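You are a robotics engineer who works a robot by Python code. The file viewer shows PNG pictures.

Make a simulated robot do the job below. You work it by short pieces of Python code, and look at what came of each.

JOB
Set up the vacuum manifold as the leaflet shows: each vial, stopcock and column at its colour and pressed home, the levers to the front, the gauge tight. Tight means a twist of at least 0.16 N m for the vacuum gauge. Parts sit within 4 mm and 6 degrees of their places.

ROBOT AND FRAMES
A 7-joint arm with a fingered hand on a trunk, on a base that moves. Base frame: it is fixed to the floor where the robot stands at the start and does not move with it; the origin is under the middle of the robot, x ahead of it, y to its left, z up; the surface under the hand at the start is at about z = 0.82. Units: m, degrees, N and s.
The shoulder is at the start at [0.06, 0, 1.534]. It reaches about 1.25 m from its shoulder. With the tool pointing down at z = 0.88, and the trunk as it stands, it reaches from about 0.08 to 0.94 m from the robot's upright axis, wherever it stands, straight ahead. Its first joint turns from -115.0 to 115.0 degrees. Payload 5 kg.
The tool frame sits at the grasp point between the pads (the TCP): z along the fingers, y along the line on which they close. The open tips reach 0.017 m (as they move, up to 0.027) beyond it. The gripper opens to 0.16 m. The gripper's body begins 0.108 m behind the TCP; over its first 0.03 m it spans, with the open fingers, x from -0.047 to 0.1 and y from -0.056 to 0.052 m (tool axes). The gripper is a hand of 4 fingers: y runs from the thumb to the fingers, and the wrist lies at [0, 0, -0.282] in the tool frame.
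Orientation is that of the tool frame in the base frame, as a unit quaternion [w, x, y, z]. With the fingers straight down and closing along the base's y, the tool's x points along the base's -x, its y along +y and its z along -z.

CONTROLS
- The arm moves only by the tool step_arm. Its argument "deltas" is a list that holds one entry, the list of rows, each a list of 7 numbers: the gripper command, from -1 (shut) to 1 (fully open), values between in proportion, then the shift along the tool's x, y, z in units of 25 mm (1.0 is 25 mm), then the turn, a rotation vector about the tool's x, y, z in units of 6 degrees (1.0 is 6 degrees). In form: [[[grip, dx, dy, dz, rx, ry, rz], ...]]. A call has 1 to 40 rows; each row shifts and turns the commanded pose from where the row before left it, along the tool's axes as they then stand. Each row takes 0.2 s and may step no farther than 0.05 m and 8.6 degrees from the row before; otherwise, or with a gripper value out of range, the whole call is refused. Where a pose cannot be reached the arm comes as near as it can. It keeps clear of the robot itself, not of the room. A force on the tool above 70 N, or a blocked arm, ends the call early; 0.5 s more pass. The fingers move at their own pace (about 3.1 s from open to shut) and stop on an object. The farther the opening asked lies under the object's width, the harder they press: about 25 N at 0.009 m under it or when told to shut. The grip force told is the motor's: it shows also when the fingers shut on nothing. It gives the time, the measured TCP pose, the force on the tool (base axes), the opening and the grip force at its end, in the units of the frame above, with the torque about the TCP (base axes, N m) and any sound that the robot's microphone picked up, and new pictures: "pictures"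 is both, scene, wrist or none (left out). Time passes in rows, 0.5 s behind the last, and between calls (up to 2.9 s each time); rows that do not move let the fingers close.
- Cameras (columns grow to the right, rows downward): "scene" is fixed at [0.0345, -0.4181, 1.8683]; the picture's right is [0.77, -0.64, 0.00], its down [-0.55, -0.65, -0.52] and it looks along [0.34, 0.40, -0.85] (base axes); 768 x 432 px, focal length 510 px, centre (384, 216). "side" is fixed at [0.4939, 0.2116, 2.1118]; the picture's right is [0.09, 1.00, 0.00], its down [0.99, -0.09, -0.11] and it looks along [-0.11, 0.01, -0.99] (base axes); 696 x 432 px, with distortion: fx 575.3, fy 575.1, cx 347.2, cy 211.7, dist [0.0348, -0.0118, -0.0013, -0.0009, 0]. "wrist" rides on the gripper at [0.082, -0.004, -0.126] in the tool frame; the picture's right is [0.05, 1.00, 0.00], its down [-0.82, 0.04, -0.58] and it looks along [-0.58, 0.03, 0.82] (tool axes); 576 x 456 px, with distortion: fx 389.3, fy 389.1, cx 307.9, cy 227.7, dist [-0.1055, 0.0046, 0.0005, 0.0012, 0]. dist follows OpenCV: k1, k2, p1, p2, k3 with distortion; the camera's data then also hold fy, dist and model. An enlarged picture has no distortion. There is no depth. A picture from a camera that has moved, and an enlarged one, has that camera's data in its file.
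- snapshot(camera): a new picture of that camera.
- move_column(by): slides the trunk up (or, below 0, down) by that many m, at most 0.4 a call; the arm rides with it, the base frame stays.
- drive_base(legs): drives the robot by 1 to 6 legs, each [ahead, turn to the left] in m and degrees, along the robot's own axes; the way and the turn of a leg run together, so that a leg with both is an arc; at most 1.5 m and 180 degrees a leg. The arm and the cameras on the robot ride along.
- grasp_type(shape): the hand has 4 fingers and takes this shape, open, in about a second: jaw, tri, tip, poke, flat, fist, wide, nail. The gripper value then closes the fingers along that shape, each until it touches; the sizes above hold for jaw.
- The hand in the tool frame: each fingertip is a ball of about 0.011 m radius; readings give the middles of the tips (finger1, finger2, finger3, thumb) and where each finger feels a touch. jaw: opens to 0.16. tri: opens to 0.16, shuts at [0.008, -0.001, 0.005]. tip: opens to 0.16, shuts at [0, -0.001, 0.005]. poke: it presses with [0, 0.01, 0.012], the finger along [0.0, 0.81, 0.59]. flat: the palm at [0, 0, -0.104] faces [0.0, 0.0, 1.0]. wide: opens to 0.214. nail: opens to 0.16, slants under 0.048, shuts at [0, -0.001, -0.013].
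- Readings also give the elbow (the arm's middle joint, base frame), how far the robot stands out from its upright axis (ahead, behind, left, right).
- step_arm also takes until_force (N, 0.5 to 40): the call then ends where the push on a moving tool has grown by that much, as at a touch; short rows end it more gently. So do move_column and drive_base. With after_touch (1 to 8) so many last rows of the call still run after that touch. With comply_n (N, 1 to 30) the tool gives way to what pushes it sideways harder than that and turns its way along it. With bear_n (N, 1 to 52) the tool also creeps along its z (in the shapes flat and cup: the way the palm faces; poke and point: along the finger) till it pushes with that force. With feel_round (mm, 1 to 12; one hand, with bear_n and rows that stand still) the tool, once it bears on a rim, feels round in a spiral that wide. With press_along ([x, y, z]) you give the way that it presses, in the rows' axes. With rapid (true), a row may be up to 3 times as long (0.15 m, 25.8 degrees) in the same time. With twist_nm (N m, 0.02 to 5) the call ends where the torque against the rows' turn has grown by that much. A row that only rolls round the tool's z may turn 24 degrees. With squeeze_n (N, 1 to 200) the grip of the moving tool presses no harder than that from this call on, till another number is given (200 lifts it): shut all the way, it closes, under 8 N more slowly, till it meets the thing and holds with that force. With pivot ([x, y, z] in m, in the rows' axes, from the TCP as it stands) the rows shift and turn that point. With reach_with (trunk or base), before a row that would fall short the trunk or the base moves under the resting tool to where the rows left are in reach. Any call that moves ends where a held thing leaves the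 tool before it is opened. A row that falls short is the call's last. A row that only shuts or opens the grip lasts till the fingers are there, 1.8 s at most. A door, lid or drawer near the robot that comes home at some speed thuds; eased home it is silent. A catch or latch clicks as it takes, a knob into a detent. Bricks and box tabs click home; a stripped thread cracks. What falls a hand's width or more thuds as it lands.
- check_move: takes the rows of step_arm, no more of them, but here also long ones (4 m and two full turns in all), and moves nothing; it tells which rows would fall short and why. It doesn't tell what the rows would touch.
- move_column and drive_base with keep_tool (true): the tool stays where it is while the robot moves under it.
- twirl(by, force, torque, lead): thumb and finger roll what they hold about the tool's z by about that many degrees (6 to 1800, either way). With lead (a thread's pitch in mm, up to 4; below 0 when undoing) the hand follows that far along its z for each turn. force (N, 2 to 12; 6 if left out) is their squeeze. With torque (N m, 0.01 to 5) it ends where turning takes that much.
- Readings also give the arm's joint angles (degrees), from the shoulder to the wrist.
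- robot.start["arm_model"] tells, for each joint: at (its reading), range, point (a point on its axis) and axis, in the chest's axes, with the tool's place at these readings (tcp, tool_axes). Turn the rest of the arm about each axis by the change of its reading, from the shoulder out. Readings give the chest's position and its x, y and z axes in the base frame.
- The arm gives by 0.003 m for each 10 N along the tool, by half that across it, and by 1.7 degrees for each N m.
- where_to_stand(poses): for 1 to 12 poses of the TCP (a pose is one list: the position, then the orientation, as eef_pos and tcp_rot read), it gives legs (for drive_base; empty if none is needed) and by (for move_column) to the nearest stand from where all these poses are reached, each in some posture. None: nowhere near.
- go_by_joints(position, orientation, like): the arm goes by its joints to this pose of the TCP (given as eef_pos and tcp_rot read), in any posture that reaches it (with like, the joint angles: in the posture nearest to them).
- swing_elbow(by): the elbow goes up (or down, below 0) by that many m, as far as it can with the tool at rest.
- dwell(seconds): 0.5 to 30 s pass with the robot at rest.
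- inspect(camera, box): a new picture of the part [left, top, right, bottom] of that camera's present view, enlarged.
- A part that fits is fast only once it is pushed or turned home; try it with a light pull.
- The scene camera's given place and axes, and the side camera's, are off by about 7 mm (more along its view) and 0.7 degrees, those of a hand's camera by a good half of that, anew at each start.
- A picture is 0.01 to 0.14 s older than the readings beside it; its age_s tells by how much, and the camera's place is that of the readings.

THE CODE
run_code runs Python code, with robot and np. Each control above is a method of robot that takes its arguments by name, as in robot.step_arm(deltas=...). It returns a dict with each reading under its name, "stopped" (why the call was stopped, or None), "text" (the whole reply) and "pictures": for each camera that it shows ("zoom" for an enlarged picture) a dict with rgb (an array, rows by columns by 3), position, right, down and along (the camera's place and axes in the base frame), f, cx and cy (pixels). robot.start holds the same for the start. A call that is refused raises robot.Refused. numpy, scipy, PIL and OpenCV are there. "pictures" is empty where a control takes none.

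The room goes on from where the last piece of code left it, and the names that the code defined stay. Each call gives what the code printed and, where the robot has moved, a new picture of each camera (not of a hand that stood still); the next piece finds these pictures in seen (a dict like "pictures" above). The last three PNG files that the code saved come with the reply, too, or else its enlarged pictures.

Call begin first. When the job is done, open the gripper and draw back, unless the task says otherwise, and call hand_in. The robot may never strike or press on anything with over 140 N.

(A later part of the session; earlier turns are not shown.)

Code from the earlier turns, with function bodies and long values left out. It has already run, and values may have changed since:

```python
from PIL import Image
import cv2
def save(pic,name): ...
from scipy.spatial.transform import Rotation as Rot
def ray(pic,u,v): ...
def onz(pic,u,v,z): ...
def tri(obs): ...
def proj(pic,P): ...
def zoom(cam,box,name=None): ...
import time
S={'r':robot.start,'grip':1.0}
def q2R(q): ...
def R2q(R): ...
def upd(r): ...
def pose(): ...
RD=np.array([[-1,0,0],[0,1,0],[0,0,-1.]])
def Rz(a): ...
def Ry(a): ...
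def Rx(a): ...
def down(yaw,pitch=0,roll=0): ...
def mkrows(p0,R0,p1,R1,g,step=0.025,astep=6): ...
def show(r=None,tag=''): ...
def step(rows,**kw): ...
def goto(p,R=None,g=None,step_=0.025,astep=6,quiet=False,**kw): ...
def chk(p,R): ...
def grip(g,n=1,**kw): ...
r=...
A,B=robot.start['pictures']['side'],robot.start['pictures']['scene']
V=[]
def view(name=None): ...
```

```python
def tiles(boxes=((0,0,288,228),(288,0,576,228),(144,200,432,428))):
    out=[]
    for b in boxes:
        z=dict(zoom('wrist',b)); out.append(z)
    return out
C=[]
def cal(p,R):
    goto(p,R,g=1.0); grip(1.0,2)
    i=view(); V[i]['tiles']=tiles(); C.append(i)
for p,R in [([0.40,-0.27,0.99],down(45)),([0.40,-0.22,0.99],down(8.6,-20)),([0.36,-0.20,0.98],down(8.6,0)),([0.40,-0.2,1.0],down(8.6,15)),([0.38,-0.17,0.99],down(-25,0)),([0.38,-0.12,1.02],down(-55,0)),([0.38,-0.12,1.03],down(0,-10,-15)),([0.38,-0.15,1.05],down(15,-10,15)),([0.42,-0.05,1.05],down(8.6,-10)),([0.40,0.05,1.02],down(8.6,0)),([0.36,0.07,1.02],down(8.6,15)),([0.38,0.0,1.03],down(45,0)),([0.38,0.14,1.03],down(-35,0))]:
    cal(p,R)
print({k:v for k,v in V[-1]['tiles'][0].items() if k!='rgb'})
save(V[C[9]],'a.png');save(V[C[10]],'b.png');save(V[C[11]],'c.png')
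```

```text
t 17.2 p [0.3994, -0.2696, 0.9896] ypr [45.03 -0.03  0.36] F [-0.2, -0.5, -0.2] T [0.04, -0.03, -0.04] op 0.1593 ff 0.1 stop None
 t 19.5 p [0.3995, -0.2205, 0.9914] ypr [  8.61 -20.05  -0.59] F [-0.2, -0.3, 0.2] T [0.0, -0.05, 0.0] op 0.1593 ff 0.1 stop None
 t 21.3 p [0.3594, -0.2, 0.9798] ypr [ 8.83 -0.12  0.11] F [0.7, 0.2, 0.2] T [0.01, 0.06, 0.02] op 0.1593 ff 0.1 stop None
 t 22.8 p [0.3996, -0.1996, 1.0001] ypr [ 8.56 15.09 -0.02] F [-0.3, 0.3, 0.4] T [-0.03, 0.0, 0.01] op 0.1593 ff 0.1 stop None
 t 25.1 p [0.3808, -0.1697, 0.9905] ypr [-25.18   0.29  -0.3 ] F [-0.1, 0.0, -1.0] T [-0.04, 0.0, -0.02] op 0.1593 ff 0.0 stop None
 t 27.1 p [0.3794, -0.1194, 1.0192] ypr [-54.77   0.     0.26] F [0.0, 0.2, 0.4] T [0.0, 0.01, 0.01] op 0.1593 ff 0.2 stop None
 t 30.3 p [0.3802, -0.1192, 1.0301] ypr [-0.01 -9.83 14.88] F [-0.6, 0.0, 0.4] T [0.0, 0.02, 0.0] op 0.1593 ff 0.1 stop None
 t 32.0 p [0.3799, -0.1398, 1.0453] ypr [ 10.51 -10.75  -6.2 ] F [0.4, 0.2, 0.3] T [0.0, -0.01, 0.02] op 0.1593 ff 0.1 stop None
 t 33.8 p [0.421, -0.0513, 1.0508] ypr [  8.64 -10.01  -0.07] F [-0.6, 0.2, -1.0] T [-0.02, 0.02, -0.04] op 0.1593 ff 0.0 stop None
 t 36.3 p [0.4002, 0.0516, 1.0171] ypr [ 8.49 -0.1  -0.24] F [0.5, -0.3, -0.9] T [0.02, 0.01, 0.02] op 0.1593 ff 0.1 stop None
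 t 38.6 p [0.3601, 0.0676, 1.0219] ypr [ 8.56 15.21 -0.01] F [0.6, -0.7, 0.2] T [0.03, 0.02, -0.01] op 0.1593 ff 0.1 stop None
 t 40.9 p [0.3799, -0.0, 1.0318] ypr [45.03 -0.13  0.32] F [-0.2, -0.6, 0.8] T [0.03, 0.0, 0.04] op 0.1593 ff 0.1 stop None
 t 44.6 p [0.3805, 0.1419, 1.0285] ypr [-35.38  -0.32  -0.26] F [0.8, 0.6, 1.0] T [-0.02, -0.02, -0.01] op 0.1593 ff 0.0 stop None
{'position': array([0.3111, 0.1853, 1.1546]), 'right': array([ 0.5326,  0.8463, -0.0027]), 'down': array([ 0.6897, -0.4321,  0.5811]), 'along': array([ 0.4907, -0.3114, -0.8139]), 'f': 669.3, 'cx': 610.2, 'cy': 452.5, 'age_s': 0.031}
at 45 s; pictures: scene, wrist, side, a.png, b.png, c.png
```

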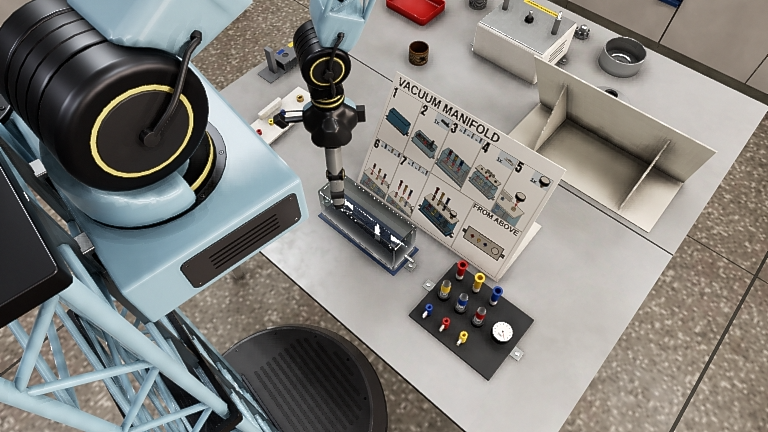

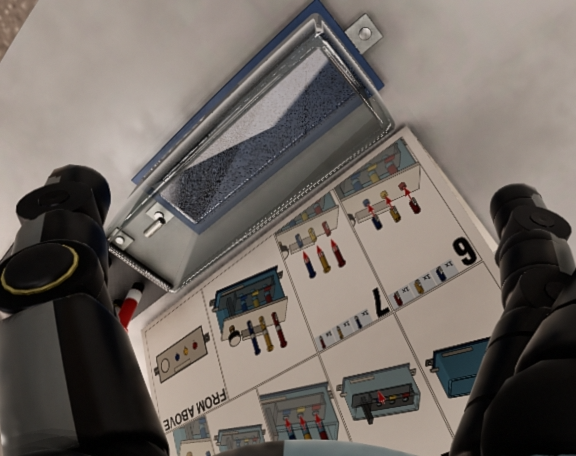

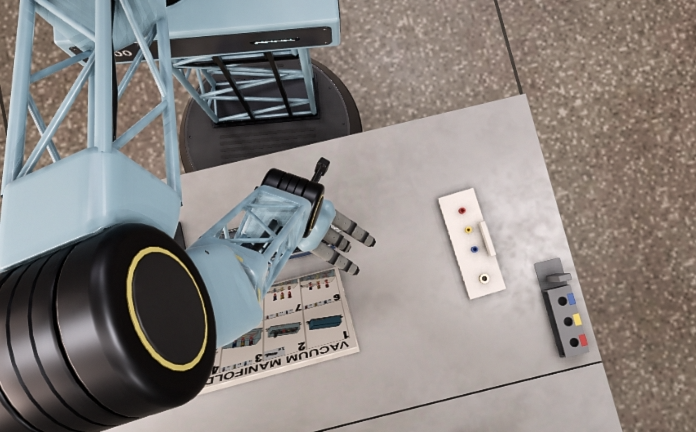

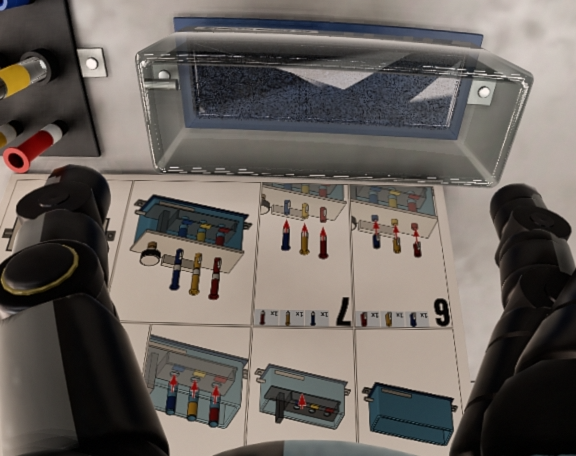

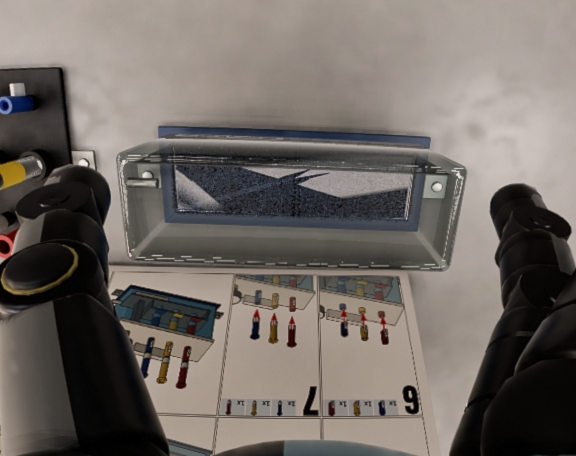

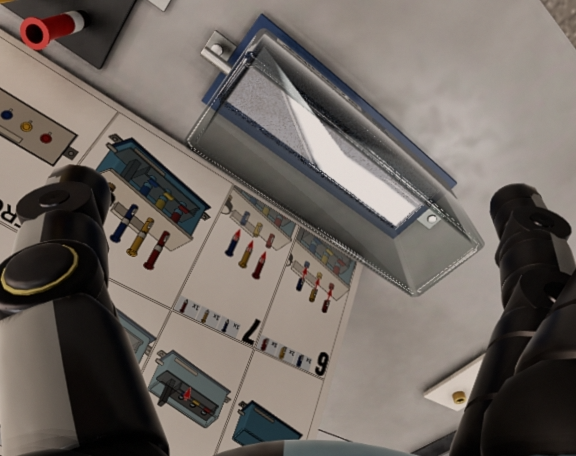

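```python
from scipy.optimize import least_squares
from scipy.sparse import lil_matrix
def camR(pic): 
    M=np.array([pic['right'],pic['down'],pic['along']]).T
    u,s,vt=np.linalg.svd(M); return u@vt
# nominal mount
Rs=[];ts=[]
for v in V:
    Rs.append(v['tR'].T@camR(v)); ts.append(v['tR'].T@(v['position']-v['tp']))
Rtc=Rot.from_matrix(Rs).mean().as_matrix(); ttc=np.mean(ts,0); print(Rtc,ttc,np.std(ts,0))
sift=cv2.SIFT_create(nfeatures=1500,contrastThreshold=0.03)
# hand mask in the raw wrist picture
hm=np.ones((456,576),np.uint8)
cv2.fillPoly(hm,[np.array([[0,150],[120,155],[125,310],[180,456],[0,456]]),np.array([[576,175],[483,175],[480,300],[440,456],[576,456]]),np.array([[180,432],[440,432],[440,456],[180,456]])],0)
def feats(v):
    ks=[];ds=[]
    for z in v['tiles']:
        g=cv2.cvtColor(np.asarray(z['rgb']).astype(np.uint8),cv2.COLOR_RGB2GRAY)
        k,d=sift.detectAndCompute(g,None)
        if d is None: continue
        for kk,dd in zip(k,d):
            x=(kk.pt[0]-0.25+OFF-z['cx'])/z['f']; y=(kk.pt[1]-0.25+OFF-z['cy'])/z['f']
            r2=x*x+y*y; s=1-0.1055*r2+0.0046*r2*r2
            u=int(307.9+389.3*x*s); w=int(227.7+389.1*y*s)
            if 0<=u<576 and 0<=w<456 and hm[w,u]: ks.append((x,y)); ds.append(dd)
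    return np.array(ks),np.array(ds)
OFF=0.0
FE={i:feats(V[i]) for i in C}
print([len(FE[i][0]) for i in C])
bf=cv2.BFMatcher()
pairs=[]
for a in C:
  for b in C:
    if b<=a: continue
    m=bf.knnMatch(FE[a][1],FE[b][1],k=2); n=0
    for m1,m2 in m:
        if m1.distance<0.7*m2.distance:
            xa=FE[a][0][m1.queryIdx]; xb=FE[b][0][m1.trainIdx]
            da=camR(V[a])@np.r_[xa,1]; db=camR(V[b])@np.r_[xb,1]; da/=np.linalg.norm(da); db/=np.linalg.norm(db)
            nn=np.cross(da,db)
            if np.linalg.norm(nn)<0.05: continue
            e=abs((V[b]['position']-V[a]['position'])@nn)/np.linalg.norm(nn)
            if e<0.008: pairs.append((a,m1.queryIdx,b,m1.trainIdx)); n+=1
print(len(pairs))
par={}
def find(x):
    while par.setdefault(x,x)!=x: x=par[x]
    return x
for a,i,b,j in pairs: par[find((a,i))]=find((b,j))
tr={}
for x in list(par): tr.setdefault(find(x),[]).append(x)
tracks=[]
for t in tr.values():
    d={}
    for a,i in t: d.setdefault(a,[]).append(FE[a][0][i])
    if len(d)<3: continue
    if any(np.ptp(np.array(x),axis=0).max()>0.004 for x in d.values()): continue
    tracks.append({a:np.mean(x,0) for a,x in d.items()})
print(len(tracks),np.bincount([len(t) for t in tracks]))
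```

```text
[[ 0.0516 -0.8154 -0.5767]
 [ 0.9987  0.0417  0.0304]
 [-0.0008 -0.5775  0.8164]] [ 0.0813 -0.0042 -0.126 ] [0.0007 0.0008 0.0014]
[860, 898, 694, 491, 978, 1185, 1678, 1624, 1799, 1685, 1029, 1127, 1434]
6365
765 [  0   0   0 318 212 113  62  32  17   7   2   2]
at 45 s; pictures: none, as the robot has not moved
```

```python
for i,v in enumerate(V): print(i,np.round((ts[i]-np.array([0.082,-0.004,-0.126]))*1000,1),np.round(np.degrees(Rot.from_matrix(Rtc.T@Rs[i]).as_rotvec()),2), np.round((v['tiles'][2]['position']-v['position'])*1000,2) if 'tiles' in v else '')
def ba(tracks,views,sp=0.0004,sr=np.radians(0.1),spx=0.0008,verbose=True):
    vi={a:k for k,a in enumerate(views)}
    R0=np.array([camR(V[a]['tiles'][1]) for a in views]); T0=np.array([V[a]['tiles'][1]['position'] for a in views])
    X0=[];ob=[]
    for k,t in enumerate(tracks):
        A=np.zeros((3,3));b=np.zeros(3)
        for a,x in t.items():
            d=R0[vi[a]]@np.r_[x,1]; d/=np.linalg.norm(d); M=np.eye(3)-np.outer(d,d); A+=M;b+=M@T0[vi[a]]; ob.append((vi[a],k,*x))
        X0.append(np.linalg.solve(A,b))
    X0=np.array(X0); ob=np.array(ob); iv=ob[:,0].astype(int); ip=ob[:,1].astype(int); nv=len(views)
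    def unpack(x): return x[:6],x[6:6+6*nv].reshape(nv,6),x[6+6*nv:].reshape(-1,3)
    def res(x):
        h,e,X=unpack(x)
        R=R0@Rot.from_rotvec(h[:3]+e[:,:3]).as_matrix(); T=T0+np.einsum('nij,nj->ni',R0,h[3:]+e[:,3:])
        c=np.einsum('nji,nj->ni',R[iv],X[ip]-T[iv])
        r=(c[:,:2]/c[:,2:]-ob[:,2:])/spx
        rr=np.linalg.norm(r,axis=1,keepdims=True); r=r*np.sqrt(np.log1p(rr**2+1e-12)/(rr**2+1e-12))
        return np.r_[r.ravel(),(e[:,:3]/sr).ravel(),(e[:,3:]/sp).ravel(),h[:3]/0.01,h[3:]/0.005]
    x0=np.r_[np.zeros(6+6*nv),X0.ravel()]
    J=lil_matrix((len(ob)*2+6*nv+6,len(x0)),dtype=int)
    for n in range(len(ob)):
        J[2*n:2*n+2,:6]=1; J[2*n:2*n+2,6+6*iv[n]:12+6*iv[n]]=1; J[2*n:2*n+2,6+6*nv+3*ip[n]:9+6*nv+3*ip[n]]=1
    o=2*len(ob)
    for k in range(nv):
        for j in range(3): J[o+3*k+j,6+6*k+j]=1; J[o+3*nv+3*k+j,9+6*k+j]=1
    for j in range(6): J[o+6*nv+j,j]=1
    s=least_squares(res,x0,jac_sparsity=J,x_scale='jac',max_nfev=80)
    h,e,X=unpack(s.x); r=s.fun[:2*len(ob)].reshape(-1,2)
    if verbose:
        print('h',np.degrees(h[:3]),h[3:]*1000,'med',np.median(np.linalg.norm(r,axis=1))*spx,s.nfev,s.cost)
        for k,a in enumerate(views): print(a,np.round(np.degrees(e[k,:3]),2),np.round(e[k,3:]*1000,2),(iv==k).sum())
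    return h,e,X,r,ip
t0=time.time(); h,e,X,r,ip=ba(tracks,C); print(time.time()-t0)
```

```text
0 [ 0.1 -1.   0. ] [-0.05  0.02  0.1 ] 
1 [-1.3  0.4  2.9] [ 0.04  0.08 -0.01] 
2 [-0.  -0.9  0.1] [0.01 0.07 0.09] 
3 [-1.5 -0.9 -2.3] [ 0.05 -0.21  0.  ] [0. 0. 0.]
4 [-0.5  0.4  0.1] [ 0.01  0.1  -0.11] [0. 0. 0.]
5 [-1.3  0.4 -0.5] [-0.05 -0.1   0.02] [0. 0. 0.]
6 [-1.3 -0.1  0.4] [-0.02  0.03 -0.09] [0. 0. 0.]
7 [-1.4 -0.1 -0.1] [ 0.06  0.16 -0.14] [0. 0. 0.]
8 [ 0.6  1.3 -0.6] [ 0.06 -0.17 -0.04] [0. 0. 0.]
9 [-1.  -0.3 -0.3] [-0.08  0.18  0.04] [0. 0. 0.]
10 [-1.  -1.6  1.8] [-0.11 -0.17  0.04] [0. 0. 0.]
11 [-0.6  0.9  1.9] [ 0.04  0.01 -0.06] [0. 0. 0.]
12 [-0.3 -1.3 -2.5] [0.02 0.02 0.04] [0. 0. 0.]
13 [ 0.9 -1.  -1.1] [-0.08  0.03 -0.05] [0. 0. 0.]
14 [-1.1  0.3  0.9] [ 0.05 -0.03  0.03] [0. 0. 0.]
15 [-0.8 -0.4 -0.5] [ 0.05 -0.01  0.14] [0. 0. 0.]
h [0.0578 0.2832 0.4848] [ 1.4259  2.9188 -4.4598] med 0.0002517964815090774 80 1462.6476558051725
3 [ 0.1   0.06 -0.02] [-0.12 -0.15  0.45] 184
4 [-0.01 -0.01  0.04] [0.09 0.06 0.95] 279
5 [0.05 0.02 0.  ] [ 0.14 -0.02  0.23] 205
6 [-0.02  0.04 -0.01] [-0.09  0.16 -0.5 ] 96
7 [ 0.   -0.01  0.12] [ 0.03 -0.24  0.46] 131
8 [ 0.01 -0.02  0.02] [-0.23  0.13  0.11] 125
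9 [ 0.05 -0.01 -0.03] [ 0.48 -0.12 -0.78] 429
10 [ 0.02  0.15 -0.04] [ 0.43  0.17 -0.73] 398
11 [-0.05 -0.14  0.04] [-0.36  0.05 -0.77] 419
12 [ 0.07 -0.07 -0.06] [-0.01 -0.08  1.1 ] 291
13 [-0.1   0.06  0.03] [0.37 0.23 0.25] 164
14 [-0.06 -0.02  0.01] [-0.46 -0.1  -0.7 ] 239
15 [-0.06 -0.06 -0.07] [-0.26 -0.08 -0.1 ] 244
11.576557636260986
at 45 s; pictures: none, as the robot has not moved
```

```python
def snappose():
    pic=robot.snapshot(camera='wrist')['pictures']['wrist']
    R=camR(pic)@Rtc.T
    return pic['position']-R@ttc,R
print(robot.snapshot(camera='wrist')['text'])
print(S['r']['eef_pos'],snappose()[0])
for i in range(3):
    r=upd(robot.dwell(seconds=1)); print(r['time_s'],r['eef_pos'],r['tcp_rot'],snappose()[0],r['joint angles'],r['chest position'])
goto([0.38,0.14,1.03],down(8.6)); print(snappose()[0])
for i in range(3):
    r=upd(robot.dwell(seconds=1)); print(r['time_s'],r['eef_pos'],r['tcp_rot'],snappose()[0],r['joint angles'],r['chest position'])
for i in range(6):
    r=step([[1,0,0,0.04,0,0,0]]); print(r['time_s'],r['eef_pos'],r['tcp_rot'],snappose()[0],r['joint angles'],r['chest position'])
for i in range(3):
    r=step([[1,0,0,0,0,0,0]]); print(r['time_s'],r['eef_pos'],r['tcp_rot'],snappose()[0],r['joint angles'],r['chest position'])
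```

```text
taken
[0.3804, 0.1414, 1.0285] [0.3803 0.1413 1.029 ]
46.0 [0.3805, 0.141, 1.0289] [0.002, 0.301, 0.954, -0.003] [0.3804 0.1411 1.0289] [-5.2, 60.3, 17.4, 139.5, 40.7, -24.1, -79.0] [-0.0002, -0.0009, 1.5328]
47.0 [0.3804, 0.1411, 1.0289] [0.002, 0.301, 0.954, -0.003] [0.3803 0.1411 1.029 ] [-5.2, 60.3, 17.4, 139.5, 40.7, -24.1, -79.0] [-0.0002, -0.0009, 1.5328]
48.0 [0.3805, 0.1411, 1.0289] [0.002, 0.301, 0.954, -0.003] [0.3803 0.1411 1.029 ] [-5.2, 60.3, 17.4, 139.5, 40.7, -24.1, -79.0] [-0.0002, -0.0009, 1.5328]
 t 50.1 p [0.3792, 0.1388, 1.0294] ypr [8.49 0.08 0.47] F [-0.9, -0.9, -0.3] T [0.01, -0.02, 0.0] op 0.1593 ff 0.1 stop None
[0.3784 0.1397 1.0297]
51.1 [0.3792, 0.139, 1.0293] [-0.001, -0.074, 0.997, 0.004] [0.3796 0.1389 1.0284] [-13.4, 58.5, 9.1, 139.7, 22.9, -19.3, -101.9] [0.0005, 0.0005, 1.5341]
52.1 [0.3792, 0.139, 1.0293] [-0.001, -0.074, 0.997, 0.004] [0.3796 0.1389 1.0284] [-13.4, 58.5, 9.1, 139.7, 22.9, -19.3, -101.9] [0.0005, 0.0005, 1.5341]
53.1 [0.3792, 0.139, 1.0293] [-0.001, -0.074, 0.997, 0.004] [0.3796 0.139  1.0284] [-13.4, 58.5, 9.1, 139.7, 22.9, -19.3, -101.9] [0.0005, 0.0005, 1.5341]
53.5 [0.3792, 0.1393, 1.028] [-0.001, -0.074, 0.997, 0.004] [0.3798 0.1395 1.0286] [-13.5, 58.7, 9.1, 139.6, 22.8, -19.3, -101.8] [0.0006, 0.0005, 1.5341]
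54.0 [0.3796, 0.1396, 1.0269] [-0.001, -0.074, 0.997, 0.004] [0.3789 0.1388 1.0267] [-13.5, 58.8, 9.1, 139.5, 22.8, -19.4, -101.8] [0.0006, 0.0005, 1.5341]
54.5 [0.3783, 0.1408, 1.0257] [-0.001, -0.074, 0.997, 0.004] [0.3798 0.1392 1.0256] [-13.5, 59.0, 9.1, 139.4, 22.8, -19.5, -101.8] [0.0006, 0.0006, 1.5341]
54.8 [0.3783, 0.1408, 1.0259] [-0.001, -0.074, 0.997, 0.004] [0.3798 0.1392 1.0258] [-13.5, 59.0, 9.1, 139.4, 22.8, -19.5, -101.8] [0.0005, 0.0005, 1.5341]
55.4 [0.3798, 0.1398, 1.0237] [-0.001, -0.074, 0.997, 0.004] [0.3786 0.1398 1.0237] [-13.4, 59.3, 9.1, 139.3, 22.7, -19.7, -101.7] [0.0006, 0.0005, 1.5341]
55.9 [0.3797, 0.1398, 1.0226] [-0.001, -0.074, 0.997, 0.004] [0.3791 0.1403 1.0218] [-13.4, 59.4, 9.1, 139.2, 22.6, -19.7, -101.7] [0.0006, 0.0006, 1.5341]
56.2 [0.3797, 0.1398, 1.0227] [-0.001, -0.074, 0.997, 0.004] [0.379  0.1403 1.0218] [-13.5, 59.4, 9.1, 139.2, 22.6, -19.7, -101.7] [0.0005, 0.0005, 1.5341]
56.5 [0.3797, 0.1398, 1.0227] [-0.001, -0.074, 0.997, 0.004] [0.3791 0.1404 1.0219] [-13.4, 59.4, 9.1, 139.2, 22.6, -19.7, -101.7] [0.0005, 0.0005, 1.5341]
56.8 [0.3797, 0.1398, 1.0227] [-0.001, -0.074, 0.997, 0.004] [0.3791 0.1404 1.0219] [-13.4, 59.4, 9.1, 139.2, 22.6, -19.7, -101.7] [0.0006, 0.0005, 1.5341]
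at 57 s; pictures: scene, wrist, side
```

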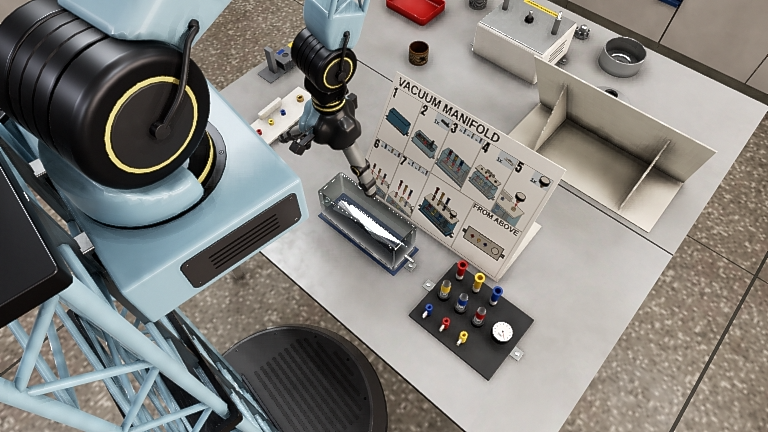

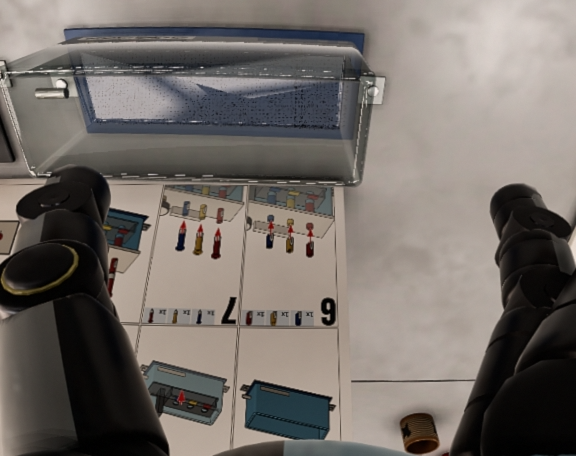

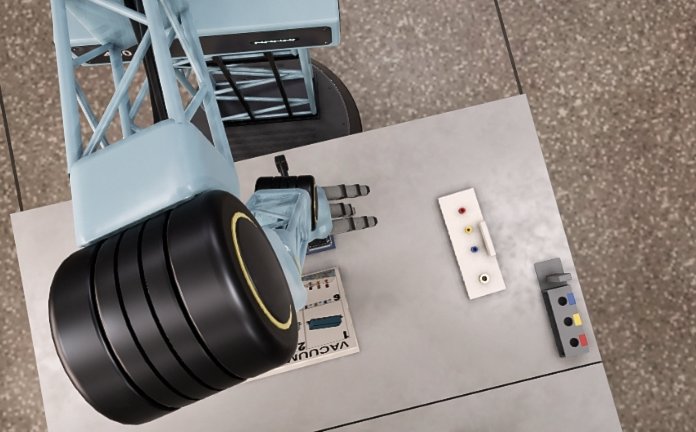

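```python
H=h.copy()
def fix(pic,e=None):
    q=dict(pic); R=camR(pic); hh=H if e is None else H+e
    Rn=R@Rot.from_rotvec(hh[:3]).as_matrix(); q['position']=np.array(pic['position'])+R@hh[3:]
    q['right'],q['down'],q['along']=Rn[:,0],Rn[:,1],Rn[:,2]; return q
ttc=np.array([0.0813,-0.0042,-0.126])
S['cp'],S['cR']=pose(); LOG=[]
def meas(): return pose()
def cmd(): return S['cp'].copy(),S['cR'].copy()
def resync():
    p,R=pose(); p2,R2=snappose(); S['cp']=(p+p2)/2; S['cR']=Rot.from_matrix([R,R2]).mean().as_matrix()
def step(rows,k=0.2,**kw):
    r=upd(robot.step_arm(deltas=[rows],**kw)); S['grip']=rows[-1][0]
    p,R=cmd(); moved=False
    for w in rows:
        p=p+R@np.array(w[1:4])*0.025; R=R@Rot.from_rotvec(np.radians(6*np.array(w[4:7]))).as_matrix(); moved|=any(abs(x)>0 for x in w[1:])
    pm,Rm=pose(); ep=pm-p; er=Rot.from_matrix(Rm@R.T).as_rotvec()
    S['err']=(ep,np.degrees(er))
    if r['stopped'] or np.linalg.norm(ep)>0.005 or np.linalg.norm(er)>np.radians(1.5) or any(x in kw for x in ('bear_n','comply_n','pivot')):
        resync(); S['resynced']=True
    else:
        S['resynced']=False
        if not moved: k=0
        S['cp']=p+k*ep; S['cR']=Rot.from_rotvec(k*er).as_matrix()@R
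        LOG.append((p,ep,np.degrees(er)))
    return r
def extra(r):
    keys=('time_s','eef_pos','tcp_rot','force','wrist_torque','opening','finger_force','shape','fingertips','joint angles','elbow','joints allow','trunk travel','robot x','stands out','chest','mean force')
    return ' | '.join(l for l in r['text'].split('\n') if not l.startswith(keys))
def show(r=None,tag=''):
    r=r or S['r']; R=q2R(r['tcp_rot'])
    e=Rot.from_matrix(R@RD.T).as_euler('ZYX',degrees=True)
    print(tag,'t',r['time_s'],'p',r['eef_pos'],'ypr',np.round(e,1),'err',np.round(S['err'][0]*1000,1),'F',r.get('mean force',r['force']),'T',r['wrist_torque'],'op',r['opening'],'ff',r['finger_force'],'stop',r['stopped'],extra(r))
def goto(p,R=None,g=None,step_=0.025,astep=6,quiet=False,settle=0,**kw):
    p0,R0=cmd(); p=np.array(p,float)
    if R is None: R=R0
    if g is None: g=S['grip']
    rows=mkrows(p0,R0,p,R,g,step_,astep)+[[float(g),0,0,0,0,0,0]]*settle
    while rows:
        r=step(rows[:40],**kw); rows=rows[40:]
        if r['stopped'] or S['resynced']: break
    if not quiet: show(r)
    return r
def move(d,**kw): return goto(S['cp']+np.array(d,float),**kw)
def gop(w): return float(np.clip(w/0.08-1,-1,1))
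def wz(box,name=None):
    z=fix(zoom('wrist',box))
    if name: save(z,name)
    return z
def toolcam(z):
    # the same picture, with the camera given in the tool frame
    q=dict(z); R=Rtc@Rot.from_rotvec(H[:3]).as_matrix(); q['position']=ttc+Rtc@H[3:]
    q['right'],q['down'],q['along']=R[:,0],R[:,1],R[:,2]; return q
def sphere_outline(pic,c,rad,n=60):
    o=np.array(pic['position']); d=c-o; L=np.linalg.norm(d); d/=L
    a=np.cross(d,[0,1,0.]); a/=np.linalg.norm(a); b=np.cross(d,a)
    rr=rad*np.sqrt(1-(rad/L)**2); cc=c-d*rad*rad/L
    return [proj(pic,cc+rr*(np.cos(t)*a+np.sin(t)*b)) for t in np.linspace(0,2*np.pi,n)]
def overlay(pic,curves,name,col=(0,255,0),dots=True):
    im=np.asarray(pic['rgb']).astype(np.uint8).copy()
    for cv in curves:
        for p in cv: 
            if np.all(np.abs(p)<5000): cv2.circle(im,(int(round(p[0])),int(round(p[1]))),1 if dots else 0,col,-1)
    Image.fromarray(im).save(name)
goto([0.30,0.33,1.0],down(8.6),g=gop(0.02),settle=8)
ft=np.array(S['r']['fingertips']); print(ft)
z=toolcam(wz([200,130,420,290])); TIPZ=[(z,ft)]
overlay(z,[sphere_outline(z,ft[1],0.011),sphere_outline(z,ft[3],0.011)],'a.png')
grip(gop(0.08),3); ft=np.array(S['r']['fingertips']); print(ft)
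z=toolcam(wz([110,100,490,300])); TIPZ.append((z,ft))
overlay(z,[sphere_outline(z,ft[1],0.011),sphere_outline(z,ft[3],0.011)],'b.png')
```

```text
t 60.6 p [0.3, 0.3304, 0.999] ypr [ 8.6  0.  -0.1] err [ 0.   0.4 -1. ] F [-0.06, 0.28, -0.01] T [-0.02, 0.01, 0.02] op 0.0209 ff 0.1 stop None 
[[ 0.0297  0.1252 -0.015 ]
 [-0.0003  0.0197  0.0066]
 [-0.03    0.1242 -0.0139]
 [-0.0002 -0.0218  0.0041]]
[[ 0.0297  0.1252 -0.015 ]
 [ 0.0002  0.0499  0.0056]
 [-0.0303  0.1253 -0.0149]
 [ 0.0001 -0.0528  0.0041]]
at 62 s; pictures: scene, wrist, side, a.png, b.png
```

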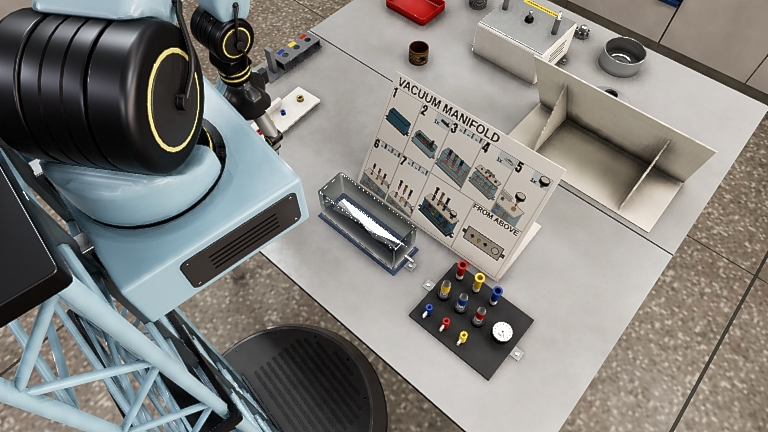

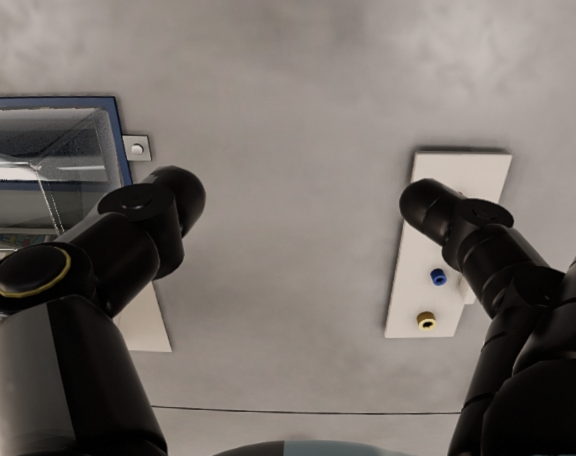

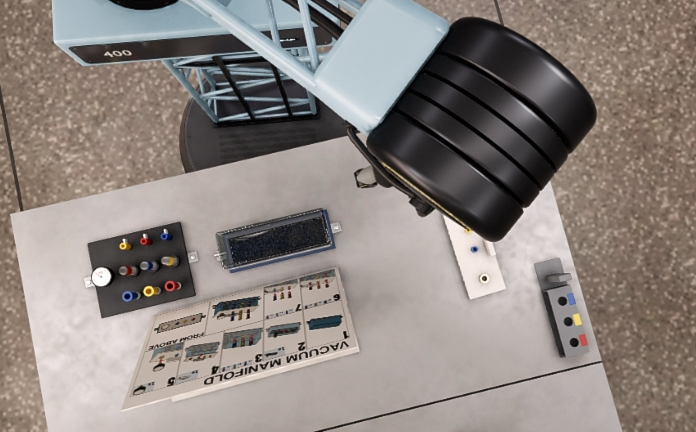

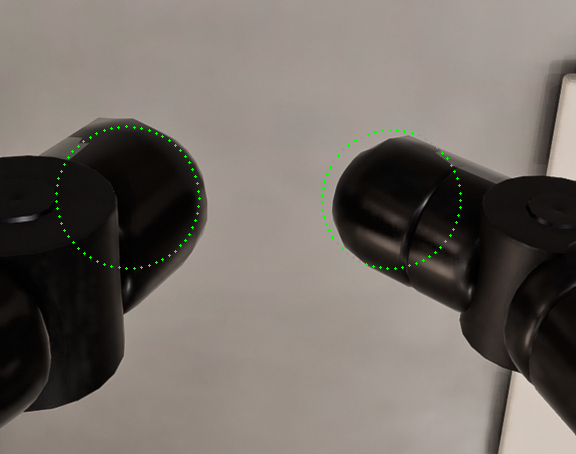

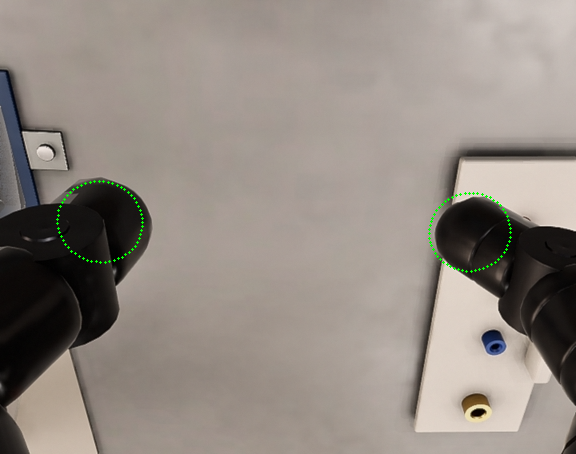

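```python
W={}
goto([0.33,0.48,0.95],down(8.6),g=1.0,settle=6); W['lid1']=wz([120,30,490,330],'a.png')
goto([0.43,0.43,0.95],down(70),g=1.0,settle=3); W['lid2']=wz([120,30,490,330],'b.png')
goto([0.47,0.67,0.99],down(8.6),g=1.0,settle=3); W['rack1']=wz([120,60,490,360],'c.png')
print(S['r']['joint angles'])
```

```text
t 65.1 p [0.3297, 0.4794, 0.951] ypr [ 8.6  0.  -0.1] err [-0.3 -0.6  1. ] F [-0.15, 0.1, -0.16] T [0.02, 0.02, 0.0] op 0.16 ff 0.0 stop None 
 t 68.0 p [0.4288, 0.4302, 0.9505] ypr [70.   0.3  0. ] err [-1.2  0.2  0.5] F [-0.04, -0.05, 0.25] T [0.03, -0.01, 0.01] op 0.16 ff 0.1 stop None 
 t 71.2 p [0.4693, 0.6689, 0.9893] ypr [ 8.7  0.  -0.3] err [-0.7 -1.1 -0.7] F [-0.12, 0.15, 0.26] T [-0.02, -0.02, 0.0] op 0.16 ff 0.1 stop None 
[-74.9, 78.1, -28.1, 72.0, 44.5, 41.0, -66.9]
at 71 s; pictures: scene, wrist, side, a.png, b.png, c.png
```

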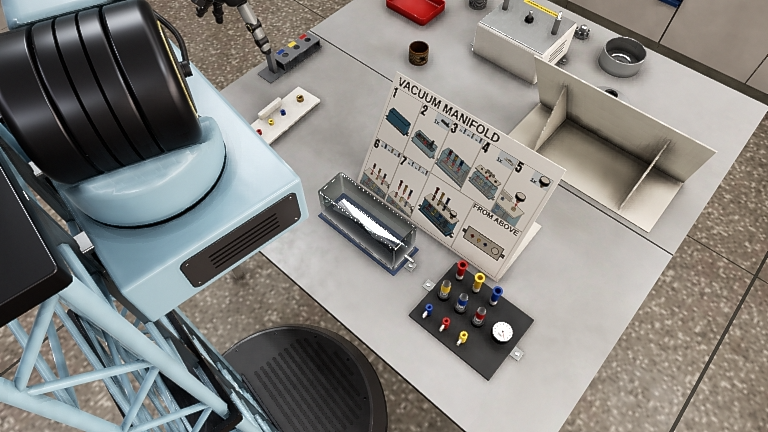

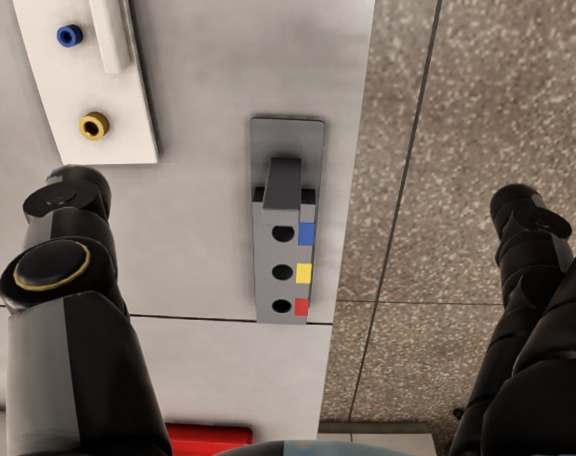

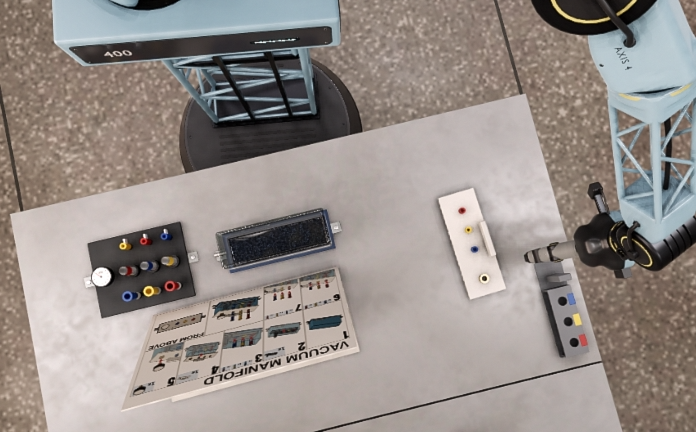

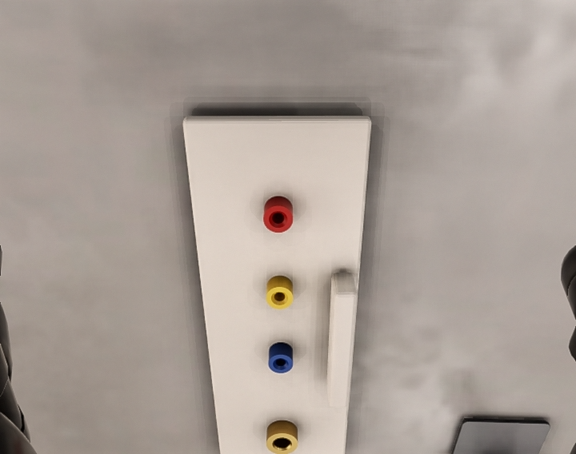

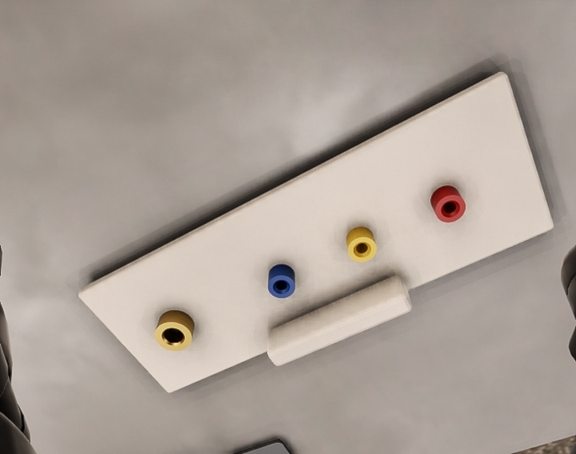

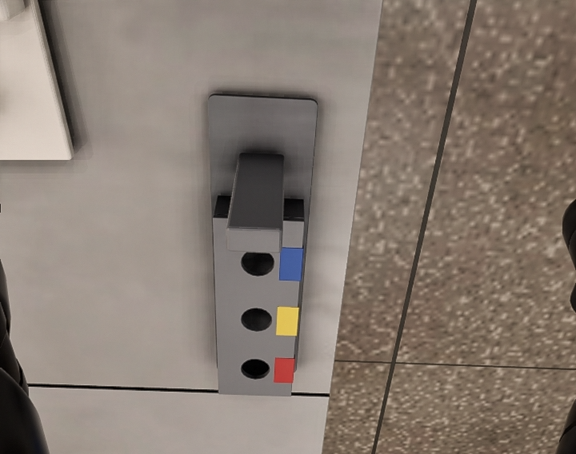

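```python
goto([0.58,0.74,0.99],down(-81.4),g=1.0,settle=3); W['rack2']=wz([120,30,490,330],'a.png'); print(S['r']['joint angles'])
goto([0.56,0.72,0.95],down(-81.4,-25),g=1.0,settle=3); W['rack3']=wz([120,30,490,330],'b.png'); print(S['r']['joint angles'])
```

```text
t 75.0 p [0.5792, 0.74, 0.9895] ypr [-81.5  -0.2   0.1] err [-0.8 -0.  -0.5] F [0.25, 0.37, -0.2] T [-0.02, 0.0, -0.04] op 0.16 ff 0.1 stop None 
[-67.7, 92.7, -44.0, 37.2, 51.6, 61.9, 31.0]
 t 76.0 p [0.5735, 0.7348, 0.9785] ypr [-81.5  -6.7  -0.2] err [13.5 14.8 28.5] F [-0.3, -0.2, 0.6] T [-0.02, 0.02, -0.02] op 0.16 ff 0.1 stop None out of reach, approached as far as the arm can: row 2 (row 2: the arm would meet the robot's body; short by 0.006 m and 3.0 degrees)
[-65.2, 98.2, -47.4, 24.1, 47.3, 70.5, 39.6]
at 76 s; pictures: scene, wrist, side, a.png, b.png
```

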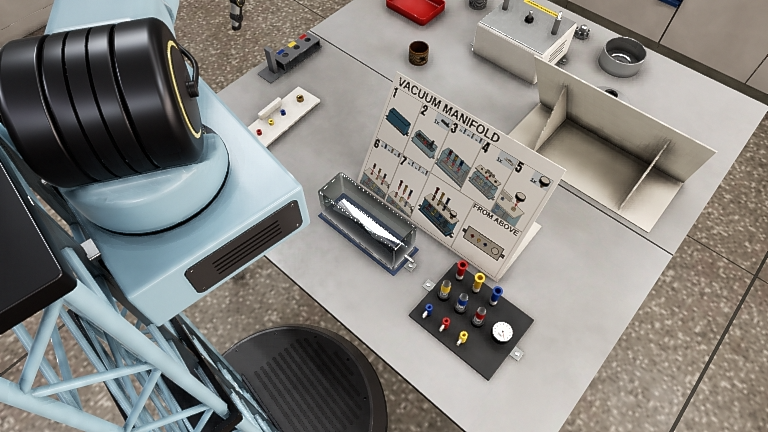

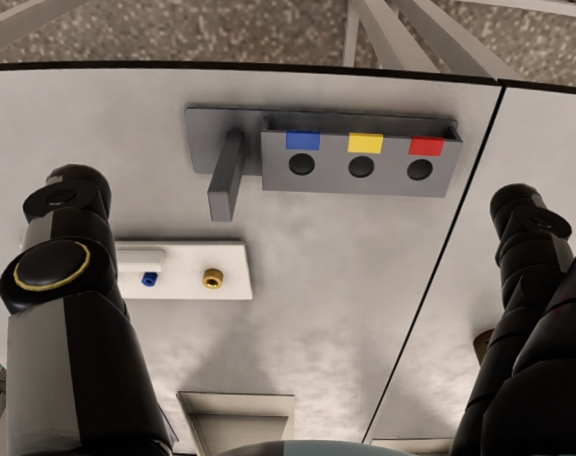

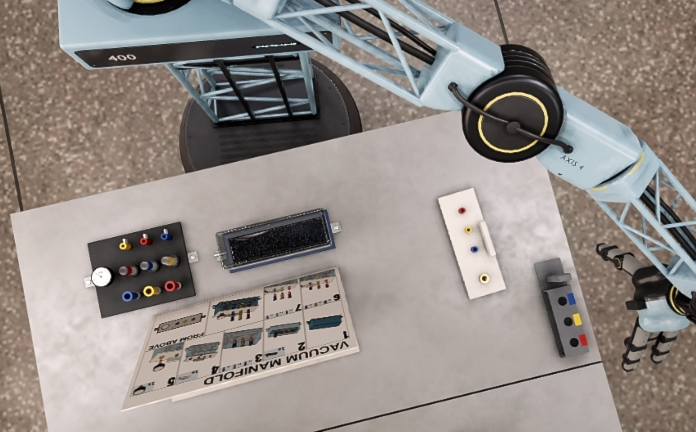

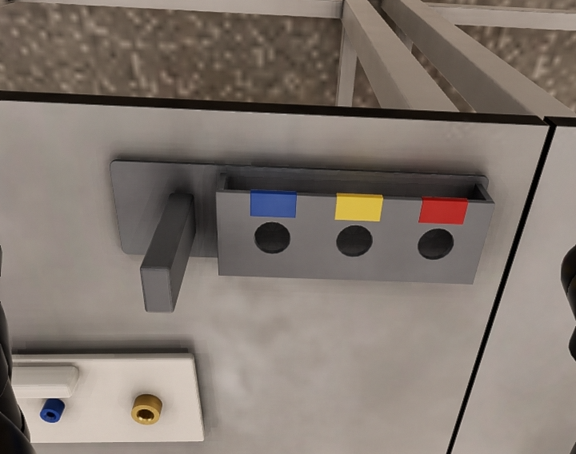

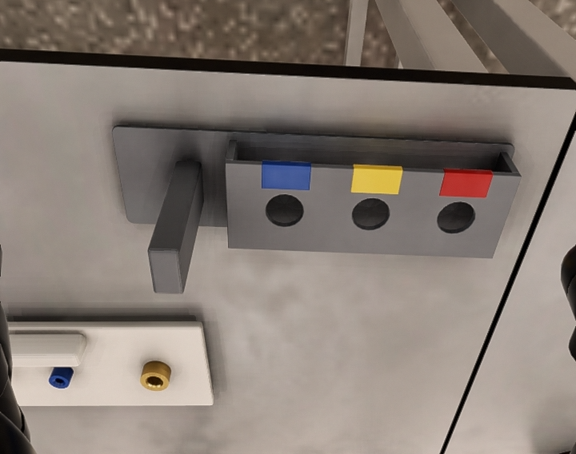

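```python
goto([0.53,0.67,1.0],down(-81.4))
A,B=W['rack1'],W['rack2']
G={}
for k,(a,b) in {'hb':((257,262),(272,237)),'hy':((256,319),(354,241)),'hr':((255,369),(436,244)),
 'post--':((228,228),(145,311)),'post-+':((281,229),(141,266)),'post+-':((227,250),(173,312)),'post++':((280,251),(170,267)),
 'base--':((208,94),(122,254)),'base-+':((318,99),(110,159)),
 'deck--':((214,217),(219,275)),'deck-+':((305,220),(217,190)),'deck+-':((219,394),(472,283)),'deck++':((292,395),(494,202))}.items():
    p,e_=tri([(A,*a),(B,*b)]); G[k]=p; print(k,p,e_)
print(onz(B,488,176,G['base-+'][2]))
A,B=W['lid1'],W['lid2']
for k,(a,b) in {'pr':((278,219),(450,207)),'py':((279.5,296),(362,247)),'pb':((281,362),(282,285)),'pg':((282.5,442),(174,335)),
 'l--':((184,119),(505,72)),'l-+':((371,120),(553,228)),'rib--':((333,292),(410,290)),'rib-+':((355,292),(412,311))}.items():
    p,e_=tri([(A,*a),(B,*b)]); G[k]=p; print(k,p,e_)
for k,uv in {'l+-':(79,294),'l++':(168,392)}.items(): print(k,onz(B,*uv,G['l--'][2]))
for k,uv in {'rib+-':(267,342),'rib++':(275,366)}.items(): print(k,onz(B,*uv,G['rib-+'][2]))
def mosaic(ims,name,cols=2):
    ims=[np.asarray(i['rgb'] if isinstance(i,dict) else i).astype(np.uint8) for i in ims]
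    h=max(i.shape[0] for i in ims); w=max(i.shape[1] for i in ims); n=(len(ims)+cols-1)//cols
    M=np.zeros((h*n,w*cols,3),np.uint8)
    for k,i in enumerate(ims): M[(k//cols)*h:(k//cols)*h+i.shape[0],(k%cols)*w:(k%cols)*w+i.shape[1]]=i
    Image.fromarray(M).save(name)
mosaic(V[12]['tiles'][:2],'a.png'); mosaic(V[14]['tiles'][:2],'b.png'); mosaic(V[15]['tiles'][:2],'c.png')
```

```text
t 77.3 p [0.5299, 0.6689, 1.0] ypr [-81.4   0.5   0.4] err [-0.1 -1.1 -0. ] F [0.3, -0.1, 0.2] T [0.03, 0.0, -0.04] op 0.16 ff 0.1 stop None 
hb [0.5853 0.674  0.851 ] [0.04, 0.04]
hy [0.6298 0.6805 0.8514] [0.28, 0.28]
hr [0.6749 0.6873 0.8515] [0.21, 0.21]
post-- [0.5288 0.654  0.9068] [0.18, 0.18]
post-+ [0.5257 0.6778 0.9051] [0.14, 0.14]
post+- [0.5418 0.6551 0.9057] [0.24, 0.24]
post++ [0.5384 0.6795 0.9045] [0.35, 0.35]
base-- [0.4994 0.6316 0.8258] [0.41, 0.41]
base-+ [0.4911 0.6903 0.8235] [0.38, 0.38]
deck-- [0.5595 0.6448 0.8515] [0.64, 0.64]
deck-+ [0.5522 0.6956 0.8498] [0.51, 0.51]
deck+- [0.7045 0.6665 0.8516] [0.09, 0.09]
deck++ [0.6962 0.7174 0.8514] [0.41, 0.41]
[0.7004 0.7207 0.8235]
pr [0.3668 0.4827 0.8459] [0.63, 0.63]
py [0.4106 0.4917 0.8447] [0.45, 0.45]
pb [0.4545 0.5009 0.8449] [0.38, 0.38]
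pg [0.5205 0.5144 0.8446] [0.32, 0.32]
l-- [0.3334 0.4339 0.8326] [0.62, 0.62]
l-+ [0.3172 0.5152 0.8347] [0.17, 0.17]
rib-- [0.3937 0.5147 0.8581] [0.97, 0.97]
rib-+ [0.3941 0.527  0.8564] [0.71, 0.71]
l+- [0.5632 0.4808 0.8326]
l++ [0.5479 0.562  0.8326]
rib+- [0.4703 0.5249 0.8564]
rib++ [0.4715 0.5419 0.8564]
at 77 s; pictures: scene, wrist, side, a.png, b.png, c.png
```

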